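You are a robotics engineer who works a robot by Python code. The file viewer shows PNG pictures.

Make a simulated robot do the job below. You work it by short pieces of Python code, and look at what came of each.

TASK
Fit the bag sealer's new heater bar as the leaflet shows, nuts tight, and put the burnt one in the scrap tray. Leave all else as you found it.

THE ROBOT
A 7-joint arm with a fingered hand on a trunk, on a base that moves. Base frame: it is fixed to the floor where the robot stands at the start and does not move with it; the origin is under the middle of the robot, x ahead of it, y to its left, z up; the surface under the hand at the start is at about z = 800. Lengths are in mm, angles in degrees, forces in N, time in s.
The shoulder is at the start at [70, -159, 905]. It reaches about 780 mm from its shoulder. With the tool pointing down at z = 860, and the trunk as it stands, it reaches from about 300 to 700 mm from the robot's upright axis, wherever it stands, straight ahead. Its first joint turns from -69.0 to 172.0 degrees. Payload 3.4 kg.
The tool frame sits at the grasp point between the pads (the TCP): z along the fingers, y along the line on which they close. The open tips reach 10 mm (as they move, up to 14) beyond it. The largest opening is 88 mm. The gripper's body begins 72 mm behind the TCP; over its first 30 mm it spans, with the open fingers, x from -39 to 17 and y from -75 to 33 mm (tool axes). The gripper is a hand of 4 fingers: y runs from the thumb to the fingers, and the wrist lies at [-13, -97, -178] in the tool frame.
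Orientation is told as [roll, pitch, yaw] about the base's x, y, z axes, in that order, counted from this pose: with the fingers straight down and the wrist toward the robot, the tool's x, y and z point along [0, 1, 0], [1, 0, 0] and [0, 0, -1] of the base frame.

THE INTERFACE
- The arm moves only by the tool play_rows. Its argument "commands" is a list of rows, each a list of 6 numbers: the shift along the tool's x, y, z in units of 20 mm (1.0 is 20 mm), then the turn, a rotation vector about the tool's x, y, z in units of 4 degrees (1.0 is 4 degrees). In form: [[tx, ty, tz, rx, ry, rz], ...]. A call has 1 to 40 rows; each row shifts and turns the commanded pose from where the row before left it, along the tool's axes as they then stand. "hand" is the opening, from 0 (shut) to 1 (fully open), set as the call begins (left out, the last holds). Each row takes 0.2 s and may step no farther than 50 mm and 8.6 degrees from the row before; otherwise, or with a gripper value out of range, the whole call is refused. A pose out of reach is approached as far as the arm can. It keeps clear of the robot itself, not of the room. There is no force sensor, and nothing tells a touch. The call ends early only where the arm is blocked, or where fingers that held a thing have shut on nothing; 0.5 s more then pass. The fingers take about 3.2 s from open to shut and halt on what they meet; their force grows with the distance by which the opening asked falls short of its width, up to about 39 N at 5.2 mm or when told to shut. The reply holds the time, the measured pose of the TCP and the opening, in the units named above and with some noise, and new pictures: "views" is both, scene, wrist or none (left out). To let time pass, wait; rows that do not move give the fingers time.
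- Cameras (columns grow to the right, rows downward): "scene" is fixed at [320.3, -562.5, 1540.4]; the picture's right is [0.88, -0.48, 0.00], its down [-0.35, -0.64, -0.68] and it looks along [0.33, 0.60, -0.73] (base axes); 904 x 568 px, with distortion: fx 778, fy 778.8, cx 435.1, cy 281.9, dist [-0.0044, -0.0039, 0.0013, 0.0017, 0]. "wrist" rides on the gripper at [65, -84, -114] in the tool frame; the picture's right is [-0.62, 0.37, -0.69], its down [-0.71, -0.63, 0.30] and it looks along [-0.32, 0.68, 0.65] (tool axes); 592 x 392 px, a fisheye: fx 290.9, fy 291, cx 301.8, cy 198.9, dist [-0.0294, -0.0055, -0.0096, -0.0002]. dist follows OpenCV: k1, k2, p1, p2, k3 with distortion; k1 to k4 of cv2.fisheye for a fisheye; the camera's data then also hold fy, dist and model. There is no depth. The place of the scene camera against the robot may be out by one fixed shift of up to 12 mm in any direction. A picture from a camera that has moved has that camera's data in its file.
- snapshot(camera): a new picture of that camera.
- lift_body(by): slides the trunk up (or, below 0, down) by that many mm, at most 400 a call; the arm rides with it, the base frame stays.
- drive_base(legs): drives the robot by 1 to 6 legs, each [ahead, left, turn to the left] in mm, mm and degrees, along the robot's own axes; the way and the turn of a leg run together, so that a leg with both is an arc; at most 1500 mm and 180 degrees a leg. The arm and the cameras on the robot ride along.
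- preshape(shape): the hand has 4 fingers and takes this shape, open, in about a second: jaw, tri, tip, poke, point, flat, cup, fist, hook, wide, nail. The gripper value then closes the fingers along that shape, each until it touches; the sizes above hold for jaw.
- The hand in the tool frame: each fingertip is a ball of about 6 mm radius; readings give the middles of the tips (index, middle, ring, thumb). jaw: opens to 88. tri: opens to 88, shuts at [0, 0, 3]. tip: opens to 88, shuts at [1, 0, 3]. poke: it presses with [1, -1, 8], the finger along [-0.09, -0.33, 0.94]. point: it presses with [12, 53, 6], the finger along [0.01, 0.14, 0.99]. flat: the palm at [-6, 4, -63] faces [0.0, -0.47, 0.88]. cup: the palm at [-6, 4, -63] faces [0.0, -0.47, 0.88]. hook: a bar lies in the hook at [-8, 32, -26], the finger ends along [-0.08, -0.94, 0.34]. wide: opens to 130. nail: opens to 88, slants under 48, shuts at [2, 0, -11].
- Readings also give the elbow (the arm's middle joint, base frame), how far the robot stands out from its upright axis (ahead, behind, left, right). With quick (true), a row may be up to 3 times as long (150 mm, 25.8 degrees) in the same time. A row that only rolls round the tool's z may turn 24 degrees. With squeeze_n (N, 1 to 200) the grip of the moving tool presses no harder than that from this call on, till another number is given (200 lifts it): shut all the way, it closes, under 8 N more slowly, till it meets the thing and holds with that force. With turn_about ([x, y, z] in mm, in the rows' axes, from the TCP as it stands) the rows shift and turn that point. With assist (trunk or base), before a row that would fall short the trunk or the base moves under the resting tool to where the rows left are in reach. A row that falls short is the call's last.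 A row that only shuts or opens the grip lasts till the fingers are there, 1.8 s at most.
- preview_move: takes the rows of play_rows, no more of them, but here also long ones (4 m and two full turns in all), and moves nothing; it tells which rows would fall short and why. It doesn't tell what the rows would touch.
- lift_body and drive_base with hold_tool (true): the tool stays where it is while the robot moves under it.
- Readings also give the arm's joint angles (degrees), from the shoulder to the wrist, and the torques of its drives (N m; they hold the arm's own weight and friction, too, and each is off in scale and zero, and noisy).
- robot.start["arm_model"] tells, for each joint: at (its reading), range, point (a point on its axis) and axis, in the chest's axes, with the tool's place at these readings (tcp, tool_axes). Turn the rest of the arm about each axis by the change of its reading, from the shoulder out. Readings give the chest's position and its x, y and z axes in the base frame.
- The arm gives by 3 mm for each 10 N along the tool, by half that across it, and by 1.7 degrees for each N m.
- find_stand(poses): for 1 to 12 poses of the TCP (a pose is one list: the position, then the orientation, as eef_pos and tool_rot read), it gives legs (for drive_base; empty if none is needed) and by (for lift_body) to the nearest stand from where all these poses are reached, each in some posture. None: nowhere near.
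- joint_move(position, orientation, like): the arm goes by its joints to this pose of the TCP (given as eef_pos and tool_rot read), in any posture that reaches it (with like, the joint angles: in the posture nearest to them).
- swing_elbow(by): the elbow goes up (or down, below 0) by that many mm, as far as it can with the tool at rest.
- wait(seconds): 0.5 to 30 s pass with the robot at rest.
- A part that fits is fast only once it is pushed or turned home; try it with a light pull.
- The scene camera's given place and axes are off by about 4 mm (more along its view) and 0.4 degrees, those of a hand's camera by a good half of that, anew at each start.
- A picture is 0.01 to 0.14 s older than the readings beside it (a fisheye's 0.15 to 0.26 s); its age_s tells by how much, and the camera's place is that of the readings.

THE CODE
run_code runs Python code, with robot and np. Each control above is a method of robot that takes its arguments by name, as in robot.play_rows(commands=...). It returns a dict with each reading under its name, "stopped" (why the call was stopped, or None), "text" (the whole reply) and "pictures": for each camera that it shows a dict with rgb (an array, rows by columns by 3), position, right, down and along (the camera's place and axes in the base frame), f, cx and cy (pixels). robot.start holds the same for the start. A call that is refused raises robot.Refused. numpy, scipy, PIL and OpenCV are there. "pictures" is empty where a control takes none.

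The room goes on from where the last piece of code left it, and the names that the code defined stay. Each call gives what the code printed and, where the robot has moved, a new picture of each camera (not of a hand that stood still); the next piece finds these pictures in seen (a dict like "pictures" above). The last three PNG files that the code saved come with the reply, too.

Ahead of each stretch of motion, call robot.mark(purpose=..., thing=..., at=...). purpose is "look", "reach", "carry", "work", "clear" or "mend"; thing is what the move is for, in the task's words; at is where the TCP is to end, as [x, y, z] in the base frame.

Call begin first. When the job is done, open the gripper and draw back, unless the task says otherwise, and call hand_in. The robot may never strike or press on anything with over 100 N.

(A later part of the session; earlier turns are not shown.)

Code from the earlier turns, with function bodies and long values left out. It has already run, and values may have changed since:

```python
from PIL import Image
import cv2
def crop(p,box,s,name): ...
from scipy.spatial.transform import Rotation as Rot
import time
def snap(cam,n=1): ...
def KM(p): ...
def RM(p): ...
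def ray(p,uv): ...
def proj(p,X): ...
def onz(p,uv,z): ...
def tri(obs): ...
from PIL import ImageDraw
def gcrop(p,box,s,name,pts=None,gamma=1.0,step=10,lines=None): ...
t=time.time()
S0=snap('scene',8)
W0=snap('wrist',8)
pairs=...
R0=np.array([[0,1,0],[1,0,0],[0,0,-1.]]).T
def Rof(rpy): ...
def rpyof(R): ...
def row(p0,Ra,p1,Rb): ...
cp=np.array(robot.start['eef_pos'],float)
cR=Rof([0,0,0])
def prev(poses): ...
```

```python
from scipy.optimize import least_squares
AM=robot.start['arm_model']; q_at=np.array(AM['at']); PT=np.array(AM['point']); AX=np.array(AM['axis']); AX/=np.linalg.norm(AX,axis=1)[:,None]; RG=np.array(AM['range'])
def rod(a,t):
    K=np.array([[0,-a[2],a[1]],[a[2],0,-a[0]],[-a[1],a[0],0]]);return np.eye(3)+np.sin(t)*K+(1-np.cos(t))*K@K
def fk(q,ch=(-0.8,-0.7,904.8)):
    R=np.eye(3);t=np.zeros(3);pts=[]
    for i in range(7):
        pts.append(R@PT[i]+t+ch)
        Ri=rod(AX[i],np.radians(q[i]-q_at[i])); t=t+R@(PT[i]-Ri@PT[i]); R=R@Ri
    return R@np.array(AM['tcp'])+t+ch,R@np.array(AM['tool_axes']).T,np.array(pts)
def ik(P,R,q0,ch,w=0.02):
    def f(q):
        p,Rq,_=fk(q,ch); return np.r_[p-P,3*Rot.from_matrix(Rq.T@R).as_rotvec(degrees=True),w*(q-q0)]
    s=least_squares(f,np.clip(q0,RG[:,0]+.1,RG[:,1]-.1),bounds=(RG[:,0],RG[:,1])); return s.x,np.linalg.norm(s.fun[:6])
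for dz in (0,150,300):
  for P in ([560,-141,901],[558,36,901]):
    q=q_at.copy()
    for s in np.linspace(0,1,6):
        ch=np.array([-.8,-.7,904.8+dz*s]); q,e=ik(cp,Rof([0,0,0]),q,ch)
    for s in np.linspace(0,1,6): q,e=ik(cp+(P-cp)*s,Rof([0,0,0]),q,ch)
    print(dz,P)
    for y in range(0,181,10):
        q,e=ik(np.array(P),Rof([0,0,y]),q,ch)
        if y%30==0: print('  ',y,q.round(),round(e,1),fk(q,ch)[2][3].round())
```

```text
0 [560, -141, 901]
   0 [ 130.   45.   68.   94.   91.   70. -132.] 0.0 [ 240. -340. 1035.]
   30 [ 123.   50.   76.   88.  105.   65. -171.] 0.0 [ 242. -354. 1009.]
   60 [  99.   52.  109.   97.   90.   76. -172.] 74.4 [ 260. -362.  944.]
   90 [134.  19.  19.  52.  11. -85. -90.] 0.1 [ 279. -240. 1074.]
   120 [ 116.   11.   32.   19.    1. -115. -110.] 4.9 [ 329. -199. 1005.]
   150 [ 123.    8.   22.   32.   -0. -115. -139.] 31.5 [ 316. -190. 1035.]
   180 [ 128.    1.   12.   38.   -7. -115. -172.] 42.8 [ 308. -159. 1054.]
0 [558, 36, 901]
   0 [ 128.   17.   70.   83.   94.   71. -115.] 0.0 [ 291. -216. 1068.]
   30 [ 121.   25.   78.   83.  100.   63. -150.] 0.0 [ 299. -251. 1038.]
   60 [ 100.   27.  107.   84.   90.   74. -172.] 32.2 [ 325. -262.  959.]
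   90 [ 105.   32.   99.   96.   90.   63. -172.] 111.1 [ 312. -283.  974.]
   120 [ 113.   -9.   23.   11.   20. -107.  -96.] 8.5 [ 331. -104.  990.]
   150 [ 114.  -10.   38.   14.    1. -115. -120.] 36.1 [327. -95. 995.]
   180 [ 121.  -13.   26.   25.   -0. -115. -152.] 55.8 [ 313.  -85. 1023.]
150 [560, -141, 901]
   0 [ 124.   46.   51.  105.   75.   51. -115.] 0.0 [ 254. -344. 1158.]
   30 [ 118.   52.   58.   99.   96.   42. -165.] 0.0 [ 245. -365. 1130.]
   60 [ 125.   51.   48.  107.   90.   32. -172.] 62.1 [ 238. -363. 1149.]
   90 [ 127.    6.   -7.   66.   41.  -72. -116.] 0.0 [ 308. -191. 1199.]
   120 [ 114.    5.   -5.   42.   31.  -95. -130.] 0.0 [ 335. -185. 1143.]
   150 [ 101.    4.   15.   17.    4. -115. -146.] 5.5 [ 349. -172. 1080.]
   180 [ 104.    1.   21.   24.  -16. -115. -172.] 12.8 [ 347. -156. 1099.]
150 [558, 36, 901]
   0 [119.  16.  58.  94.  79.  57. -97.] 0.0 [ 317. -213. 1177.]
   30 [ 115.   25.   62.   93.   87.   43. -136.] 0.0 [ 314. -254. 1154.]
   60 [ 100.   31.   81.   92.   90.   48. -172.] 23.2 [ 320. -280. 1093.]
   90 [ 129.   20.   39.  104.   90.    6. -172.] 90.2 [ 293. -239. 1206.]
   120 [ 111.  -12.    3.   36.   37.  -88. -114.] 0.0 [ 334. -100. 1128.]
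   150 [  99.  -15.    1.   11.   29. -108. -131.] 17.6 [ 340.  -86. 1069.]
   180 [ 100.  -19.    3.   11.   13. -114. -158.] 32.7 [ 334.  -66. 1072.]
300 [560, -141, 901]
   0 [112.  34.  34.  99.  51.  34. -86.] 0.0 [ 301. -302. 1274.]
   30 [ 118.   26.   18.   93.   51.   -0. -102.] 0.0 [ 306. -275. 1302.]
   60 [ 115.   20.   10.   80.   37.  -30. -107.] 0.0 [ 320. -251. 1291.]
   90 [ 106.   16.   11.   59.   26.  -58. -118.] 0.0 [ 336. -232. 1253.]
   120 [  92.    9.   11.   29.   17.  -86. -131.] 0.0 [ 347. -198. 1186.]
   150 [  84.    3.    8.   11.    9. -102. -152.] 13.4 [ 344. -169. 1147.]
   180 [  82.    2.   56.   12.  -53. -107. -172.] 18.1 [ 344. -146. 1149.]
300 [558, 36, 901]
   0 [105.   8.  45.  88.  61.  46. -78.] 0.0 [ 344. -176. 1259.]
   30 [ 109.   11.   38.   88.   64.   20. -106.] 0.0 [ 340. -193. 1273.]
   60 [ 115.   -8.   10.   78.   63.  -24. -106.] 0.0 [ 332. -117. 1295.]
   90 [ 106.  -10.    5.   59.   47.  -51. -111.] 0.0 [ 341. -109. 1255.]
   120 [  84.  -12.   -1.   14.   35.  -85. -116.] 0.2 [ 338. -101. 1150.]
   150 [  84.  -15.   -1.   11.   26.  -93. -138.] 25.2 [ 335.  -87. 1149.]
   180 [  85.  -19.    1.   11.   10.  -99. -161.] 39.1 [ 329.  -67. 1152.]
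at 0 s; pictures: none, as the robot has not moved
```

```python
def rng(P,ch,q0,verbose=False):
    q,e=ik(np.array(P),Rof([0,0,0]),q0,ch); out=[]
    for sg in (-1,1):
        qq=q.copy();last=0
        for y in range(0,sg*241,sg*5):
            qq,e=ik(np.array(P),Rof([0,0,y]),qq,ch)
            if e>0.5 or qq[3]<20: break
            last=y
            if verbose and y%30==0: print('    ',y,qq.round(),fk(qq,ch)[2][3].round())
        out.append(last)
    return out
for dx,dy in ((0,0),(70,0),(70,70)):
  for dz in (0,100,150,200,250):
    ch=np.array([dx,dy,904.8+dz])
    print(dx,dy,dz,[rng(P,ch,np.array([120,35,60,95,-95,-55,65.])) for P in ([560,-141,901],[558,36,901])])
ch=np.array([0,0,904.8+150])
for P in ([560,-141,901],[558,36,901]): rng(P,ch,np.array([120,35,60,95,-95,-55,65.]),True)
for P in ([400,-60,830],[470,-60,830],[715,-50,815],[460,-200,812]):
    q,e=ik(np.array(P),Rof([0,0,0]),np.array([120,35,60,95,-95,-55,65.]),ch);print(P,q.round(),e)
```

```text
0 0 0 [[-120, 110], [-80, 110]]
0 0 100 [[-140, 130], [-95, 125]]
0 0 150 [[-145, 135], [-95, 125]]
0 0 200 [[-145, 135], [-95, 125]]
0 0 250 [[-140, 130], [-95, 125]]
70 0 0 [[-150, 150], [-105, 150]]
70 0 100 [[-190, 205], [-140, 185]]
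70 0 150 [[-190, 210], [-140, 215]]
70 0 200 [[-190, 215], [-135, 220]]
70 0 250 [[-195, 215], [-135, 220]]
70 70 0 [[-155, 140], [-125, 155]]
70 70 100 [[-200, 195], [-160, 210]]
70 70 150 [[-205, 200], [-160, 220]]
70 70 200 [[-210, 205], [-155, 225]]
70 70 250 [[-210, 205], [-155, 225]]
     0 [ 122.   47.   54.  105. -106.  -53.   64.] [ 255. -348. 1150.]
     -30 [ 122.   37.   54.  102. -107.  -71.   96.] [ 280. -310. 1164.]
     -60 [119.  27.  55.  91. -98. -86. 118.] [ 305. -265. 1165.]
     -90 [ 114.   18.   56.   74.  -86. -100.  136.] [ 326. -224. 1149.]
     -120 [ 107.   11.   57.   52.  -75. -112.  151.] [ 341. -187. 1122.]
     0 [ 122.   47.   54.  105. -106.  -53.   64.] [ 255. -348. 1150.]
     30 [117.  53.  60.  99. -85. -43.  15.] [ 245. -366. 1126.]
     60 [105.  52.  73.  85. -60. -54. -36.] [ 260. -361. 1098.]
     90 [ 98.  43.  80.  67. -48. -75. -72.] [ 293. -327. 1083.]
     120 [  95.   28.   82.   43.  -47.  -99. -103.] [ 329. -264. 1076.]
     0 [ 117.   17.   60.   94. -103.  -59.   83.] [ 320. -218. 1169.]
     -30 [117.   7.  60.  85. -97. -76. 106.] [ 326. -167. 1169.]
     -60 [113.  -3.  60.  67. -87. -92. 123.] [ 331. -117. 1150.]
     -90 [ 105.  -15.   59.   39.  -79. -108.  135.] [ 329.  -63. 1108.]
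     0 [ 117.   17.   60.   94. -103.  -59.   83.] [ 320. -218. 1169.]
     30 [113.  26.  64.  94. -95. -44.  44.] [ 316. -257. 1148.]
     60 [102.  29.  77.  84. -73. -47.  -9.] [ 323. -270. 1104.]
     90 [ 94.  23.  88.  66. -58. -67. -53.] [ 338. -240. 1072.]
     120 [ 92.   7.  92.  37. -53. -92. -88.] [ 351. -164. 1065.]
[400, -60, 830] [ 114.   45.   55.  139. -132.  -71.  104.] 0.020506492934501033
[470, -60, 830] [ 113.   41.   56.  124. -127.  -63.   96.] 0.01696841836880622
[715, -50, 815] [ 92.   7.  64.  37. -90. -45.  39.] 0.04920088453880288
[460, -200, 812] [ 115.   72.   48.  127. -131.  -54.   71.] 0.017027057412999085
at 0 s; pictures: none, as the robot has not moved
```

```python
from scipy.spatial.transform import Slerp
from scipy.interpolate import PchipInterpolator
LOG=[]
def rep(r):
    global last
    last=r; LOG.append((cp.copy(),rpyof(cR),r['eef_pos'],r['tool_rot'],r['joint angles'],r['joint torques']))
    print('t',r['clock'],'stop',r['stopped'],'cmd',cp.round(1),rpyof(cR).round(1),'meas',r['eef_pos'],r['tool_rot'],'open',r['opening'])
    print('   q',r['joint angles'],'tq',r['joint torques'],'\n   tips',r['fingertips'])
    return r
def O(o): return np.array(o if np.ndim(o) else [0,0,o],float)
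cO=np.zeros(3)
def plan(wps,v=30,w=8):
    # smooth path through waypoints (pos, rpy); v mm/row, w deg/row at the most
    X=np.array([np.r_[cp,cO]]+[np.r_[p,O(o)] for p,o in wps],float)
    d=np.array([max(np.linalg.norm(b[:3]-a[:3])/v,np.linalg.norm(b[3:]-a[3:])/w,1e-3) for a,b in zip(X[:-1],X[1:])])
    s=np.r_[0,np.cumsum(d)]; F=PchipInterpolator(s,X)
    ss=np.linspace(0,s[-1],400);Y=F(ss);D=np.diff(Y,axis=0)
    L=np.r_[0,np.cumsum(np.maximum(np.linalg.norm(D[:,:3],axis=1)/v,np.linalg.norm(D[:,3:],axis=1)/w)+1e-9)]
    n=max(1,int(np.ceil(L[-1]-1e-5)))
    wt=np.ones(n) if n<3 else np.r_[.5,np.ones(n-1),.5]
    u=np.cumsum(wt)/wt.sum()*L[-1]
    return F(np.interp(u,L,ss))
def rowsof(Y):
    p,R=cp,cR;rows=[]
    for y in Y:
        Rb=Rof(y[3:]);rows.append([float(x) for x in row(p,R,y[:3],Rb)]);p,R=y[:3],Rb
    return rows
def play(Y,**kw):
    global cp,cR,cO
    r=robot.play_rows(commands=rowsof(Y),**kw)
    cp=np.array(Y[-1][:3]);cO=np.array(Y[-1][3:]);cR=Rof(cO)
    rep(r)
    if r['stopped'] or 'short' in r['text']: print(r['text'])
    return r
def go(wps,v=30,w=8,**kw): return play(plan(wps,v,w),**kw)
def grip(h,n=1,**kw): return play(np.array([np.r_[cp,cO]]*n),hand=h,**kw)
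PICS={'0':(S0,W0,cp.copy(),cO.copy(),robot.start)}
def shot(name,n=4):
    PICS[name]=(snap('scene',n),snap('wrist',n),cp.copy(),cO.copy(),last); return PICS[name][:2]
robot.mark(purpose='reach',thing='front thumb nut',at=[560,-141,902])
rep(robot.preshape(shape='tri'))
go([([480,-130,1040],0)],v=40,hand=0.55)
rep(robot.lift_body(by=150,hold_tool=True))
print(last['text'])
S1,W1=shot('1')
ch=np.array(last['chest position']);q0=np.array(last['joint angles'])
q1,e=ik(np.array([560,-141,985]),Rof([0,0,-30]),np.array([120,35,60,95,-100,-70,95.]),ch);print(q1,e)
for s in np.linspace(0,1,9):
    p,R,pts=fk(q0+(q1-q0)*s,ch);print(p.round(),pts[5].round(),(p+R@[65,-84,-114]).round())
```

```text
t 0.9 stop None cmd [ 439.1  128.2 1040.7] [0. 0. 0.] meas [439.1, 128.2, 1040.7] [0.0, 0.0, 0.0] open 86.4
   q [143.8, 2.8, 83.5, 71.3, 107.7, 90.2, -112.5] tq [6.71, 4.37, 4.64, -3.0, -0.35, -0.2, 0.06] 
   tips [[6.8, 49.8, 1.9], [-6.8, 50.4, 2.4], [-21.3, -6.7, -42.7], [0.2, -49.9, 1.0]]
t 3.1 stop None cmd [ 480. -130. 1040.] [0. 0. 0.] meas [478.3, -130.1, 1040.7] [0.1, 0.1, 0.0] open 46.7
   q [143.5, 43.9, 78.6, 90.7, 101.9, 90.1, -134.3] tq [7.09, -4.09, 6.02, -2.38, -0.28, -0.25, 0.08] 
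   tips [[7.3, 29.1, 3.2], [-6.8, 29.9, 3.5], [-20.5, -5.8, -46.0], [-0.4, -30.0, 2.3]]
t 5.8 stop None cmd [ 480. -130. 1040.] [0. 0. 0.] meas [477.5, -130.9, 1039.2] [0.0, 0.1, 0.0] open 46.7
   q [134.5, 55.5, 70.5, 116.0, 88.0, 76.2, -120.0] tq [6.43, -3.53, 7.3, -1.95, -0.29, -0.23, 0.07] 
   tips [[7.3, 29.1, 3.2], [-6.8, 29.9, 3.5], [-20.5, -5.8, -46.0], [-0.4, -30.0, 2.3]]
clock: 5.8
eef_pos: [477.5, -130.9, 1039.2]
tool_rot: [0.0, 0.1, 0.0]
opening: 46.7
shape: tri
fingertips: [[7.3, 29.1, 3.2], [-6.8, 29.9, 3.5], [-20.5, -5.8, -46.0], [-0.4, -30.0, 2.3]]
joint angles: [134.5, 55.5, 70.5, 116.0, 88.0, 76.2, -120.0]
joint torques: [6.43, -3.53, 7.3, -1.95, -0.29, -0.23, 0.07]
elbow: [206.3, -375.2, 1171.5]
trunk travel left (down, up): [-677.0, 163.0]
robot x, y, heading: [2.5, 2.3, -0.1]
stands out: [535.0, 225.0, 226.0, 445.0]
chest position: [0.2, -1.3, 1053.8]
chest axes: [[1.0, 0.0, -0.0003], [0.0, 1.0, 0.0012], [0.0003, -0.0012, 1.0]]
[128.14  37.81  59.84  98.07 -98.77 -77.96  86.97] 0.0016307114066980973
[ 478. -131. 1040.] [ 381. -144. 1218.] [ 394.  -66. 1154.]
[ 558.  -95. 1102.] [ 393. -139. 1212.] [ 436.  -50. 1187.]
[ 583.  -44. 1168.] [ 405. -134. 1206.] [ 436.  -38. 1219.]
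[ 561.   14. 1198.] [ 417. -129. 1200.] [ 416.  -32. 1229.]
[ 521.   56. 1173.] [ 428. -124. 1193.] [ 400.  -30. 1220.]
[ 492.   61. 1108.] [ 439. -119. 1186.] [ 401.  -26. 1199.]
[ 491.   23. 1034.] [ 450. -114. 1178.] [ 421.  -17. 1167.]
[519. -51. 985.] [ 460. -108. 1171.] [ 463.  -17. 1127.]
[ 560. -141.  985.] [ 470. -103. 1163.] [ 520.  -43. 1099.]
at 6 s; pictures: scene, wrist
```

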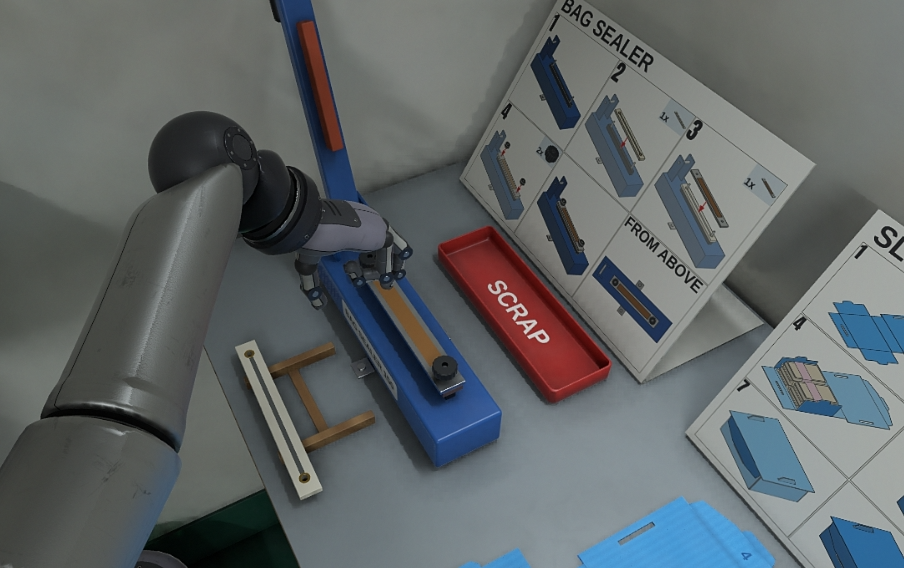

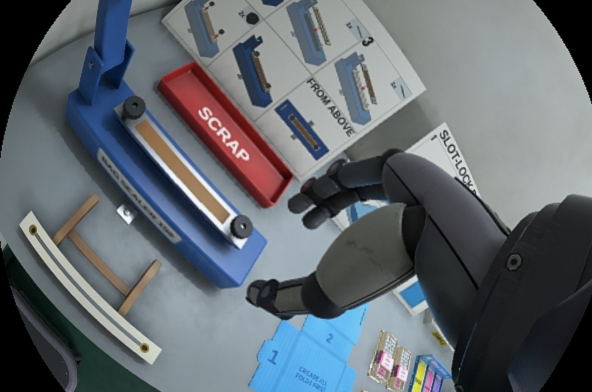

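```python
tgt=np.array([558,-141,975.])
q1,e=ik(tgt,Rof([0,0,-60]),np.array([122,30,58,92,-98,-86,115.]),ch);print(q1,e)
pth=[fk(q0+(q1-q0)*s,ch)[0] for s in np.linspace(0,1,13)];print(np.round(pth))
if max(p[1] for p in pth)<85 and min(p[2] for p in pth)>950:
    r=robot.joint_move(position=list(tgt),orientation=[0,0,-60],like=[float(x) for x in q1])
    cp=tgt.copy();cO=O(-60);cR=Rof(cO);rep(r)
    S2,W2=shot('2')
```

```text
[124.78  27.62  59.19  88.25 -93.34 -93.1  111.58] 0.0022179055142067593
[[ 478. -131. 1040.]
 [ 540. -102. 1079.]
 [ 577.  -66. 1127.]
 [ 587.  -23. 1169.]
 [ 573.   20. 1191.]
 [ 546.   58. 1187.]
 [ 516.   82. 1159.]
 [ 494.   87. 1113.]
 [ 484.   71. 1059.]
 [ 488.   36. 1010.]
 [ 506.  -16.  974.]
 [ 531.  -78.  961.]
 [ 558. -141.  975.]]
at 6 s; pictures: none, as the robot has not moved
```

```python
r=robot.joint_move(position=list(tgt),orientation=[0,0,-60],like=[float(x) for x in q1])
cp=tgt.copy();cO=O(-60);cR=Rof(cO);rep(r)
S2,W2=shot('2')
```

```text
t 11.1 stop None cmd [ 558. -141.  975.] [  0.   0. -60.] meas [558.0, -139.6, 975.1] [0.1, 0.2, -60.2] open 46.8
   q [128.0, 25.9, 54.5, 88.5, -89.8, -90.0, 111.9] tq [8.76, -1.36, 6.11, -2.25, -0.31, -0.14, 0.1] 
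   tips [[7.3, 29.1, 3.2], [-6.8, 29.9, 3.5], [-20.5, -5.8, -46.0], [-0.4, -30.0, 2.3]]
at 11 s; pictures: scene, wrist
```

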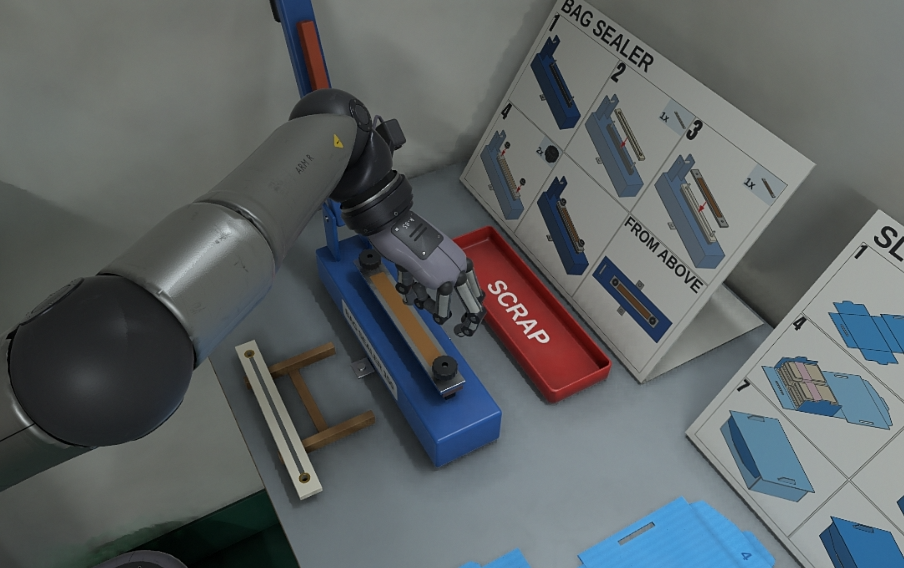

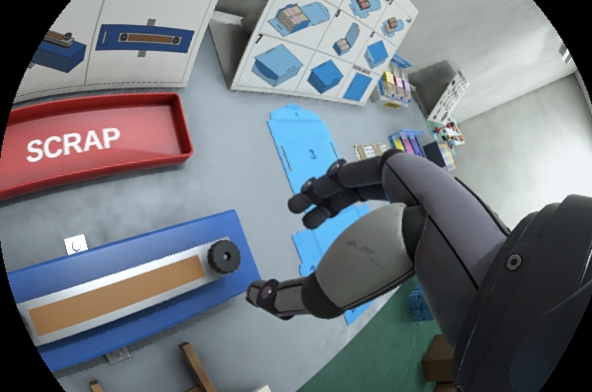

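```python
gcrop(W1,(100,85,300,260),6.5,'a.png',gamma=.7)
gcrop(W1,(10,180,180,375),6.5,'b.png',gamma=.7)
gcrop(W2,(10,200,260,370),5.5,'c.png',gamma=.7)
for k in PICS:
    s,w,p,o,r=PICS[k]; Rt=Rof(r['tool_rot']); print(k,Rt.T@(w['position']-r['eef_pos']),(Rt.T@RM(w)).round(4).ravel().tolist())
```

```text
0 [  63.5  -82.8 -114.1] [-0.6195, -0.7146, -0.3249, 0.368, -0.63, 0.6839, -0.6934, 0.3041, 0.6533]
1 [  62.4   -82.7  -114.86] [-0.6195, -0.7152, -0.3237, 0.3682, -0.6289, 0.6848, -0.6933, 0.305, 0.6529]
2 [  63.4   -81.98 -114.5 ] [-0.6194, -0.7139, -0.3266, 0.3681, -0.6316, 0.6824, -0.6934, 0.3024, 0.654]
at 11 s; pictures: a.png, b.png, c.png
```

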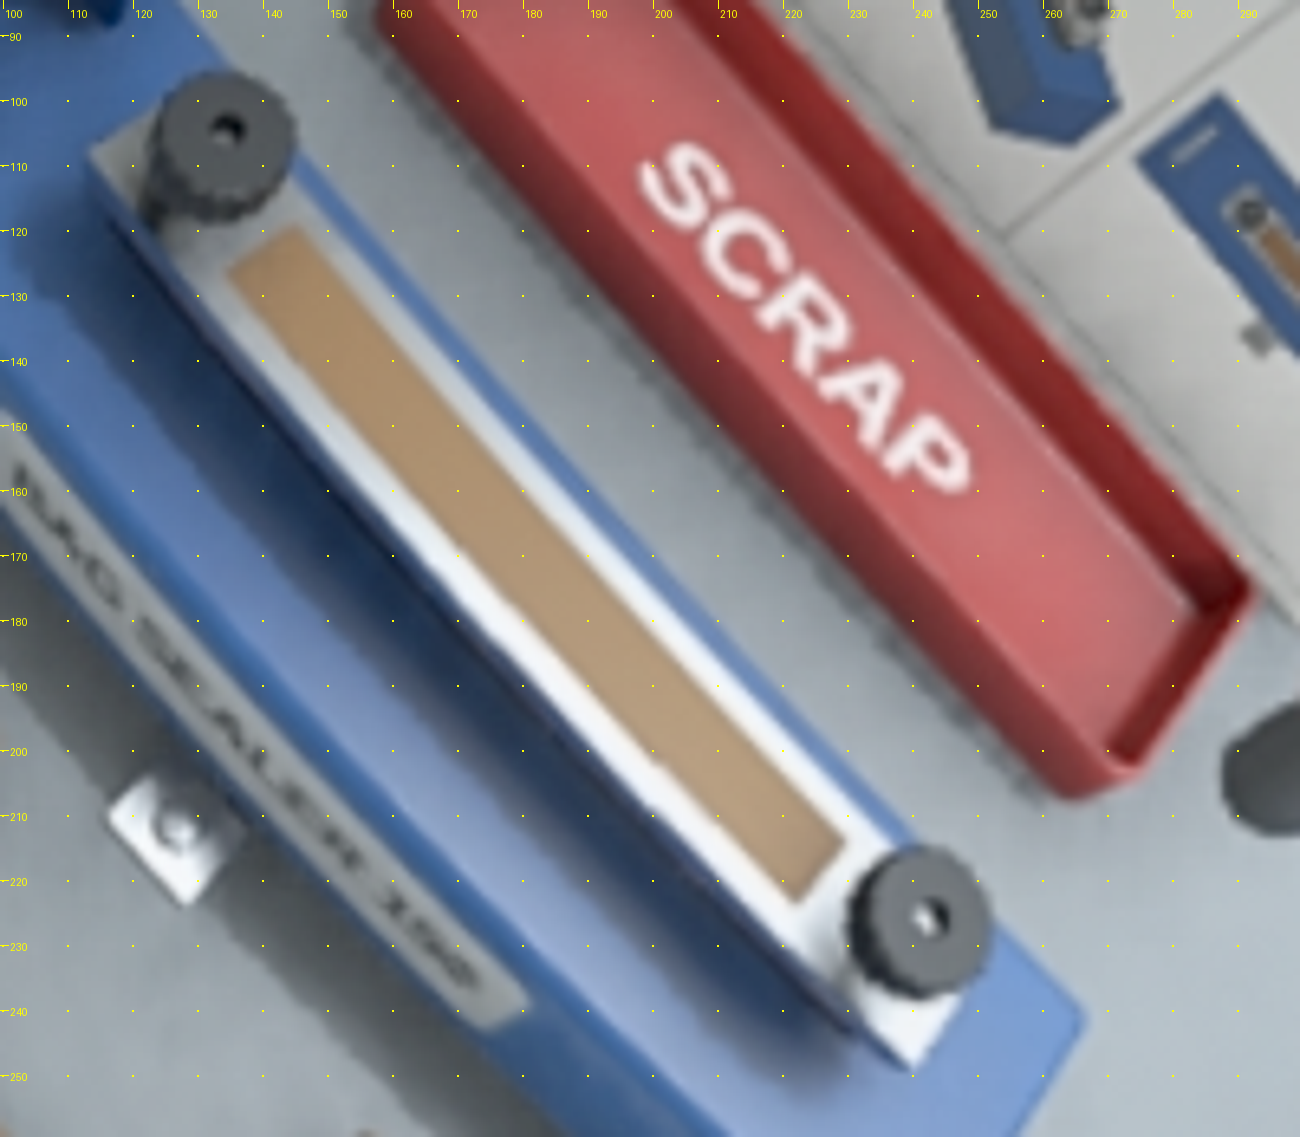

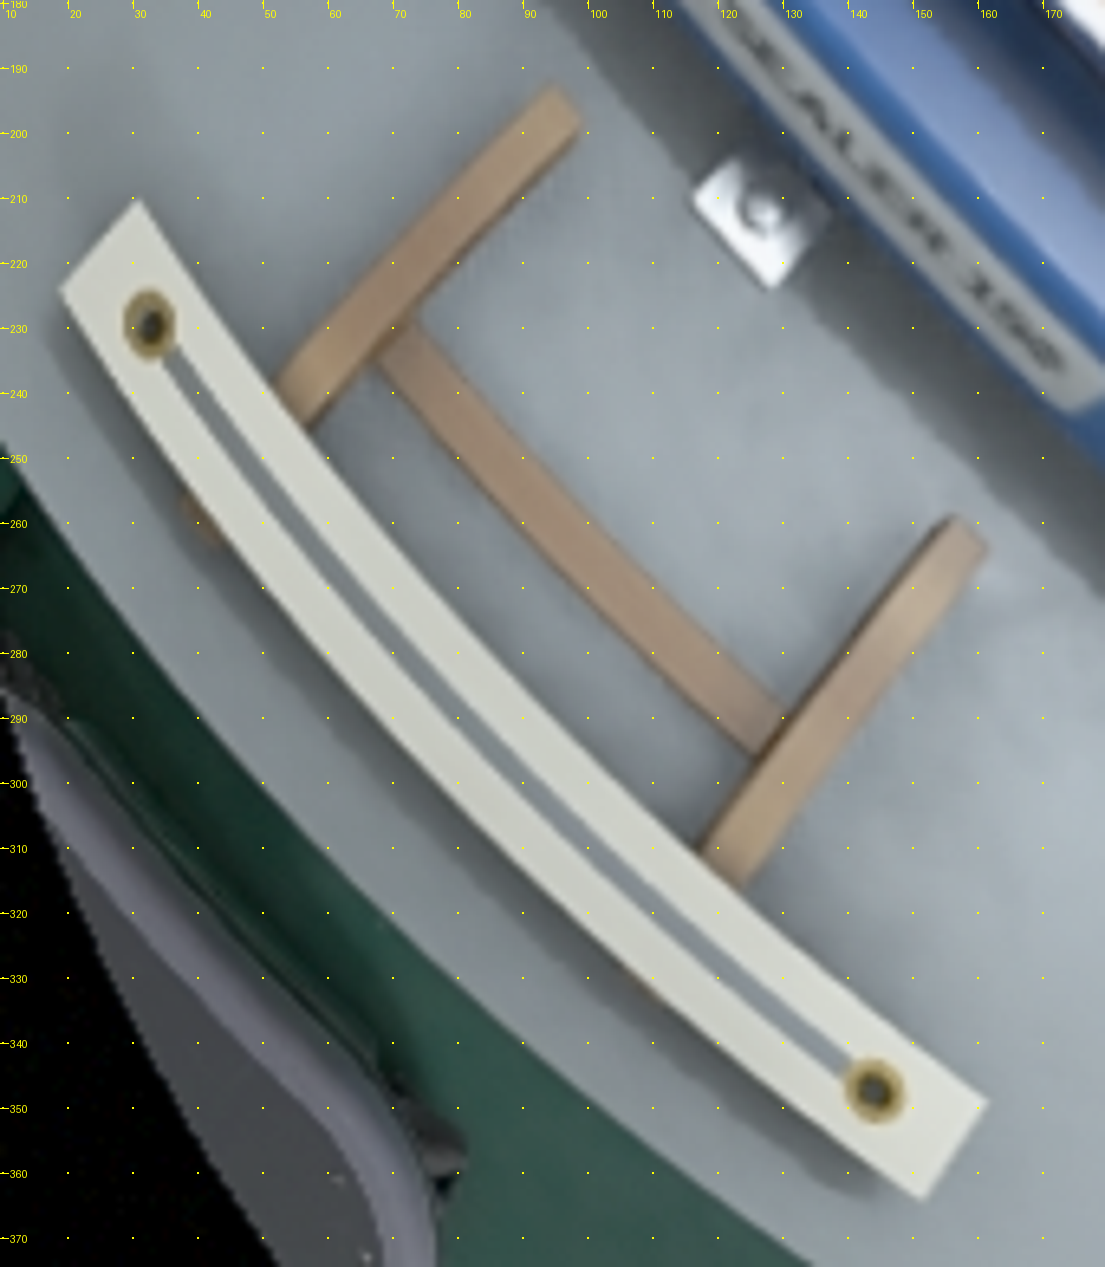

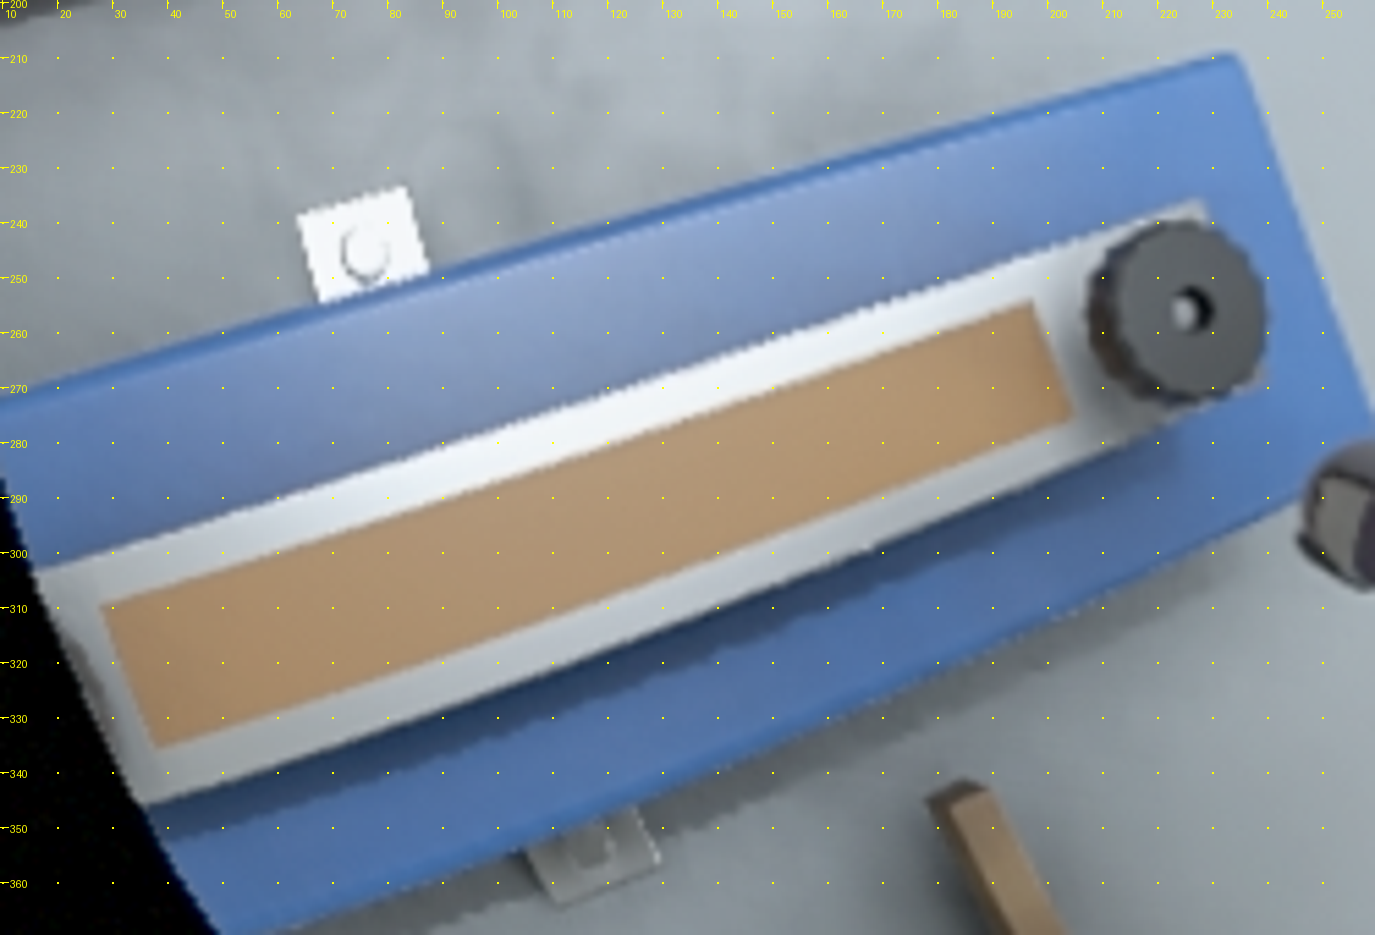

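```python
gcrop(W1,(240,60,380,190),8,'a.png',gamma=.7)
gcrop(W2,(70,5,220,100),8,'b.png',gamma=.7)
gcrop(S0,(560,200,730,390),6.5,'c.png',gamma=.7)
```

```text
at 11 s; pictures: a.png, b.png, c.png
```

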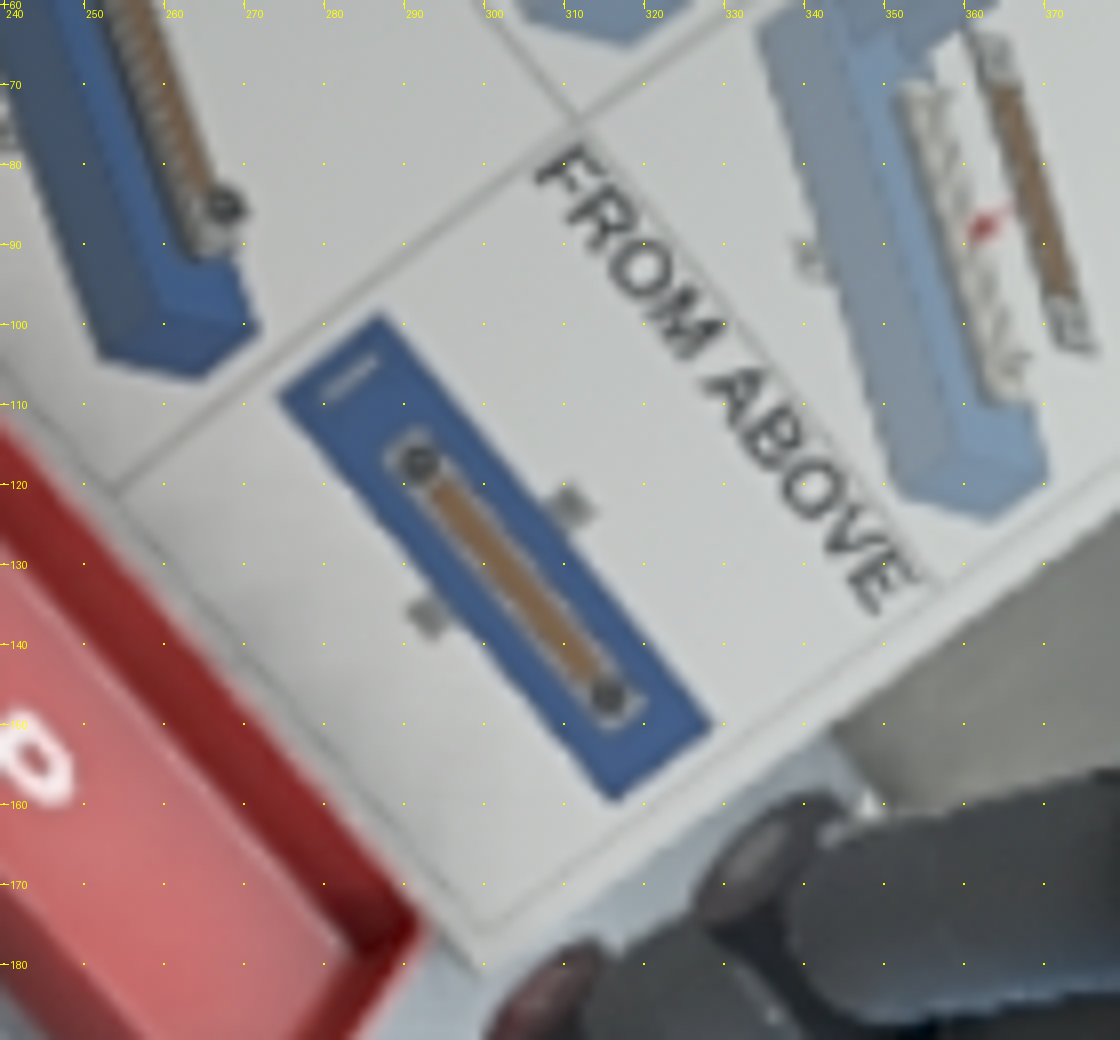

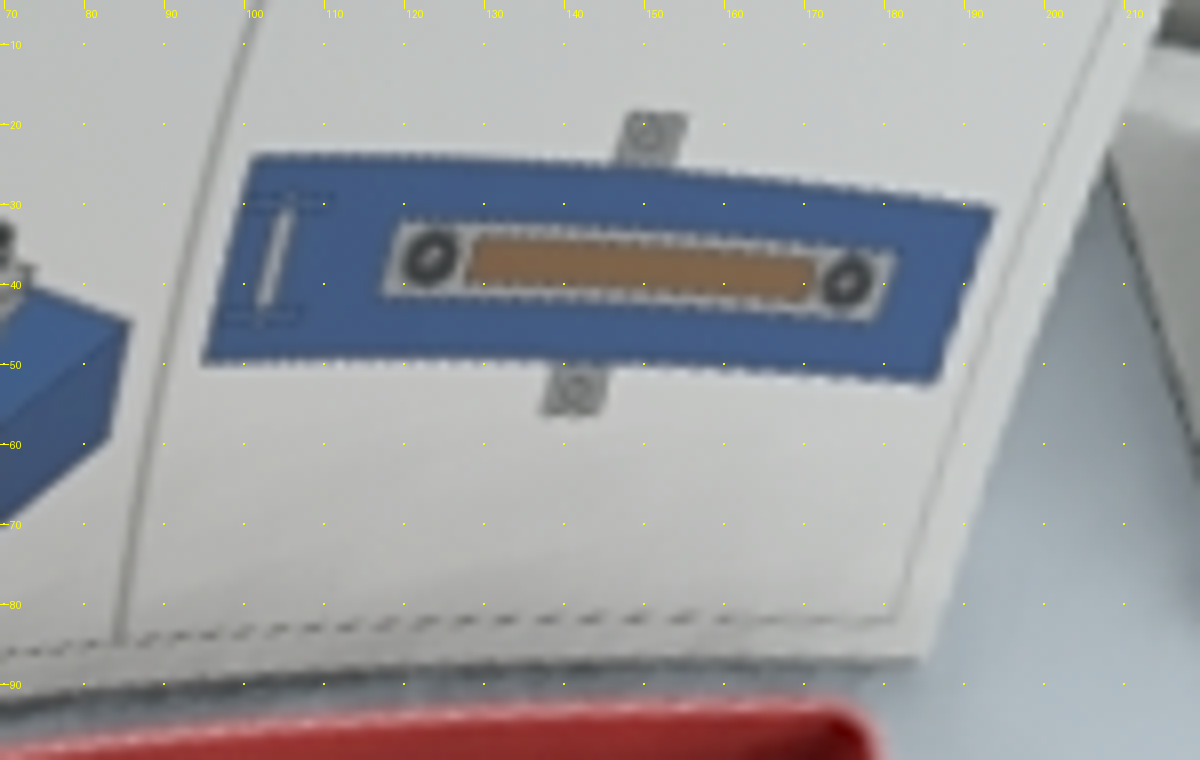

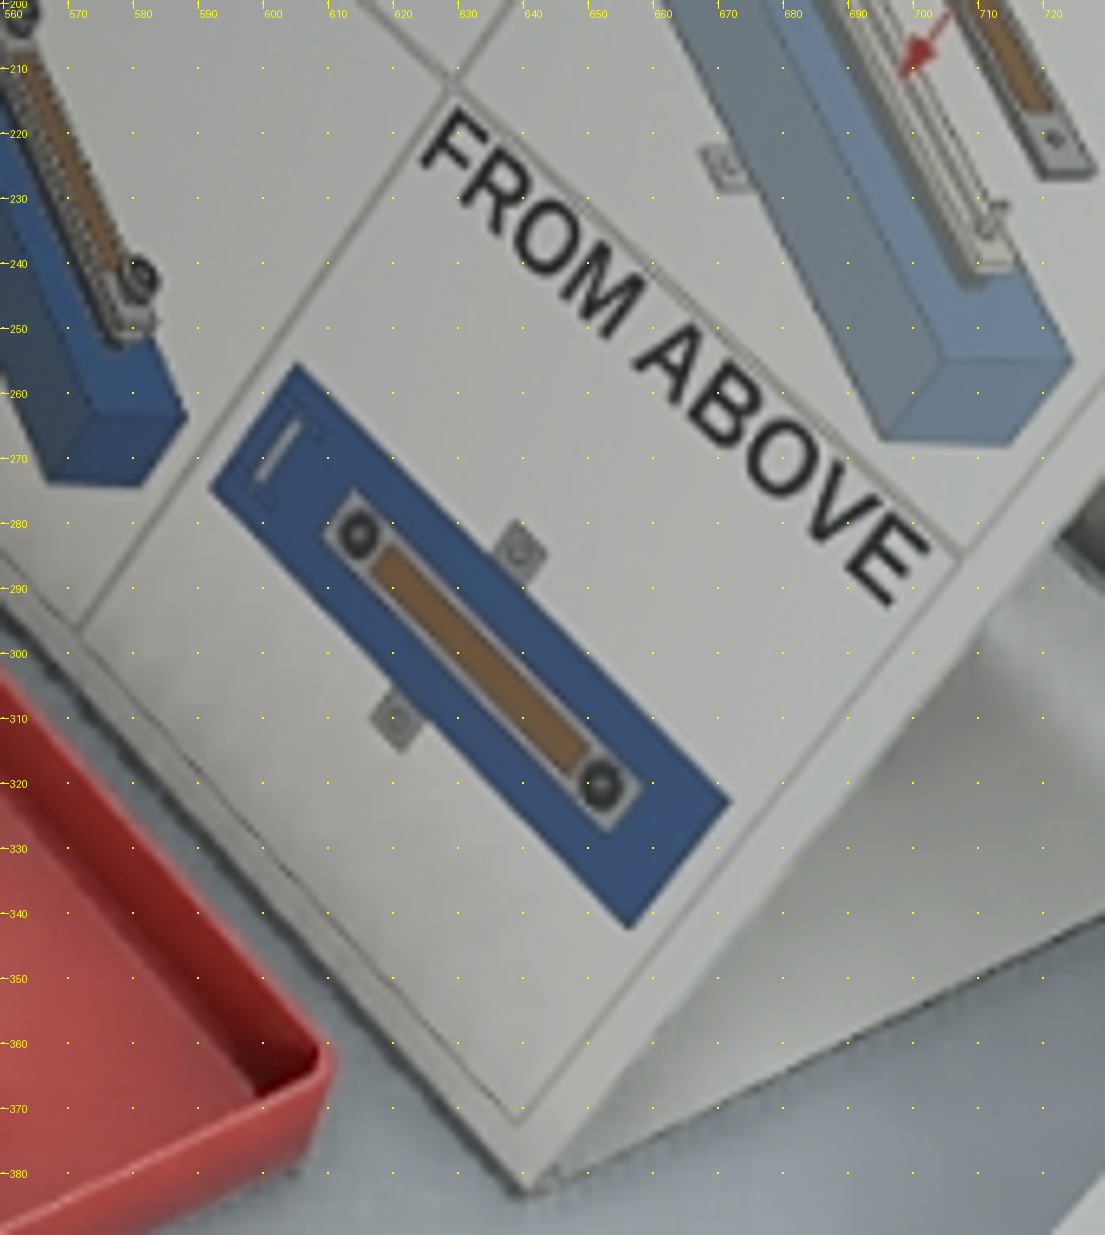

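```python
OBS={'S':{},'0':{},'1':{},'2':{}}
for k in ['nutA','nutB','eyeA','barc1','barc2','rack1','rack2','tape','label2','label3']:
    OBS['S'][k],OBS['0'][k]=pairs[k]
OBS['S'].update(tape2=(382.5,271.3),tape3=(430,366),eyeB=(304,477.4),barc3=(299.8,497.2),barc4=(321.6,487.2),cov3=(440.3,391.2),cov4=(464.7,380.2),rack3=(331,341.3),rack4=(334,346.7),
 l1=(605.1,255.2),l2=(591.7,274.5),l3=(672,322.8),l4=(656.2,342.6),l5=(614.5,281.7),l6=(651.9,320.2),l7=(571.3,296.4),l8=(639,372.6),tab1=(349.8,364.5),tab2=(357.7,377))
OBS['1'].update(nutA=(134.5,104.4),nutB=(242.8,225.5),tape=(134.2,126.3),tape2=(145,119),tape3=(221.9,223.9),tape4=(229.9,214.1),cov3=(240,248.8),eyeA=(32.5,229.4),eyeB=(144.2,347.4),
 barc1=(18.4,224.2),barc2=(31,209.8),barc3=(151.4,364.3),barc4=(161.8,349.2),rack1=(156.8,258.8),rack2=(161.7,263.8),rack3=(95.2,192.3),rack4=(99.2,197.8),label2=(181.6,238.8),label3=(174,243.5),
 l1=(287,98.5),l2=(274,109),l3=(328.8,150.2),l4=(316.1,159.9),l5=(292,117.3),l6=(315.6,146.6),l7=(253.8,121.2),l8=(299.8,176),tab1=(116,210),tab2=(128,224.2))
OBS['2'].update(nutB=(226.3,256.1),tape2=(27.6,309.8),tape=(38.2,335.6),tape3=(204.8,275.1),tape4=(197.2,253.9),cov4=(228.2,235.6),rack1=(182.2,345.3),rack2=(189.6,342.6),
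 l1=(101,23.8),l2=(94.6,50.1),l3=(193.8,30.7),l4=(186.4,52.5),l5=(123.3,36.7),l6=(175.2,39.7),l7=(84.3,84.8),l8=(181.4,82),tab1=(111.5,364),tab2=(129.5,356))
TIPS=[((5.1,49.2,2.5),(310.5,186)),((-8.9,50,3.6),(323,201.5)),((-23.1,49.8,0),(339,214.6)),((7.3,29.1,3.2),(296.3,204))]
HE_t0=np.array([64,-83.2,-114.3]);HE_R0=R0.T@RM(W0)
def mkcam(base,pos,R):
    c=dict(base);c['position']=pos;c['right'],c['down'],c['along']=R.T;return c
rv=lambda v:Rot.from_rotvec(v,degrees=True).as_matrix()
def toolpose0(k):
    s,w,p,o,r=PICS[k]; Rt=RM(w)@HE_R0.T
    p2=w['position']-Rt@np.array([63.1,-82.5,-114.5])
    return (p2+np.array(r['eef_pos']))/2,Rt
LEVEL=[['nutA','nutB'],['tape','tape2','tape3','tape4','cov3','cov4'],['eyeA','eyeB','barc1','barc2','barc3','barc4'],['rack1','rack2','rack3','rack4'],['tab1','tab2']]
def bundle():
    global SC,HE_t,HE_R,PTS,TP
    views=[k for k in OBS if k!='S']
    names=[n for n in sorted({n for v in OBS.values() for n in v}) if sum(n in v for v in OBS.values())>1]
    X0=[tri([((S0 if k=='S' else PICS[k][1]),OBS[k][n]) for k in OBS if n in OBS[k]])[0] for n in names]
    T0={k:toolpose0(k) for k in views}
    def unpack(x):
        cams={'S':mkcam(S0,S0['position']+x[:3],rv(x[3:6])@RM(S0))}
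        ht=HE_t0+x[6:9];hR=rv(x[9:12])@HE_R0;tp={}
        for i,k in enumerate(views):
            d=x[12+6*i:18+6*i];p=T0[k][0]+d[:3];R=rv(d[3:])@T0[k][1];tp[k]=(p,R)
            cams[k]=mkcam(PICS[k][1],p+R@ht,R@hR)
        return cams,ht,hR,tp,dict(zip(names,x[12+6*len(views):].reshape(-1,3)))
    sg=np.r_[[8]*3,[.4]*3,[2.5]*3,[.25]*3,np.tile([.5]*3+[.1]*3,len(views))]
    def f(x):
        cams,ht,hR,tp,P=unpack(x);res=[x[:len(sg)]/sg]
        for k in OBS:
            ns=[n for n in OBS[k] if n in P]
            res.append((proj(cams[k],[P[n] for n in ns])-np.array([OBS[k][n] for n in ns]).squeeze()).ravel()/.35)
        res.append((proj(mkcam(W0,ht,hR),[t for t,_ in TIPS])-[u for _,u in TIPS]).ravel()/1.5)
        for L in LEVEL:
            z=np.array([P[n][2] for n in L if n in P]);res.append((z-z.mean())/.25)
        return np.concatenate(res)
    s=least_squares(f,np.r_[np.zeros(len(sg)),np.ravel(X0)],loss='soft_l1',f_scale=2)
    cams,HE_t,HE_R,TP,PTS=unpack(s.x);SC=cams['S']
    sd=np.sqrt(np.diag(np.linalg.inv(s.jac.T@s.jac)))
    print('rms',np.sqrt(np.mean(s.fun**2)));print(s.x[:len(sg)].reshape(-1,6));print('sd',sd[:12])
    for n,e in zip(names,sd[len(sg):].reshape(-1,3)):
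        if n[0]!='l' and n[0]!='_':print(n,PTS[n],e)
    return cams
CAMS=bundle()
```

```text
rms 0.619970976988718
[[-1.77 -6.86 -5.25 -0.09 -0.18 -0.43]
 [-0.02 -3.04  0.65  0.06 -0.04 -0.01]
 [-0.05 -0.19  0.11 -0.06  0.01 -0.02]
 [-0.05  0.31  0.3   0.03  0.01 -0.16]
 [ 0.11 -0.08 -0.4  -0.01 -0.03  0.24]]
sd [2.41 2.16 2.67 0.14 0.16 0.17 0.62 1.02 0.89 0.15 0.11 0.15]
barc1 [388.17  40.5  819.91] [0.92 0.82 1.19]
barc2 [412.2   39.88 819.88] [0.91 0.82 1.18]
barc3 [ 383.09 -175.24  819.86] [0.8  0.79 1.19]
barc4 [ 406.67 -175.84  819.94] [0.78 0.78 1.19]
cov3 [ 547.93 -167.46  879.68] [0.72 0.81 1.08]
cov4 [ 577.32 -167.53  879.7 ] [0.71 0.85 1.07]
eyeA [399.71  22.37 819.97] [0.89 0.8  1.18]
eyeB [ 395.24 -157.24  819.98] [0.78 0.76 1.19]
nutA [563.04  30.31 894.82] [0.89 0.88 1.07]
nutB [ 562.65 -149.54  894.99] [0.66 0.78 1.05]
rack1 [ 492.78 -110.65  811.6 ] [0.73 0.74 1.2 ]
rack2 [ 492.38 -119.45  811.52] [0.73 0.74 1.2 ]
rack3 [492.89  -0.68 811.63] [0.88 0.88 1.22]
rack4 [492.59  -9.46 811.57] [0.86 0.86 1.22]
tab1 [501.39 -33.91 800.53] [0.82 0.8  1.3 ]
tab2 [501.64 -56.09 800.57] [0.81 0.79 1.29]
tape [554.34  13.78 879.87] [0.83 0.86 1.07]
tape2 [571.86  13.94 879.58] [0.85 0.92 1.08]
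tape3 [ 554.23 -133.65  879.56] [0.67 0.77 1.07]
tape4 [ 571.58 -133.93  879.58] [0.7  0.8  1.08]
at 11 s; pictures: none, as the robot has not moved
```

```python
def circ(c,r,n=48):
    t=np.linspace(0,2*np.pi,n+1);return np.array(c)+np.c_[r*np.cos(t),r*np.sin(t),0*t]
B=PTS['nutB'];A=PTS['nutA']
def multi(items,name):
    ims=[]
    for p,box,s,kw in items:
        gcrop(p,box,s,'/tmp/_t.png',**kw);ims.append(Image.open('/tmp/_t.png').copy())
    out=Image.new('RGB',(sum(i.width for i in ims),max(i.height for i in ims)));x=0
    for i in ims: out.paste(i,(x,0));x+=i.width
    out.save(name)
def around(c,X,h):
    u,v=proj(c,X);return (int(u)-h,int(v)-h,int(u)+h,int(v)+h)
multi([(CAMS[k],around(CAMS[k],B,24),9,dict(gamma=.5,lines=[proj(CAMS[k],circ(B,12.5)),proj(CAMS[k],circ(B-[0,0,10],12.5))])) for k in ['S','1','2']],'a.png')
multi([(CAMS[k],around(CAMS[k],B,24),9,dict(gamma=.5)) for k in ['S','1','2']],'b.png')
P=[B[0],B[1],894]
print(prev([(P,y) for y in range(-60,141,10)])['text'])
```

```text
every row is in reach
fingertips at the last pose, as now bent (base frame): [[536.0, -136.0, 891.0], [544.0, -125.0, 891.0], [581.0, -137.0, 940.0], [586.0, -169.0, 892.0]]
at 11 s; pictures: scene, wrist, a.png, _t.png, b.png
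```

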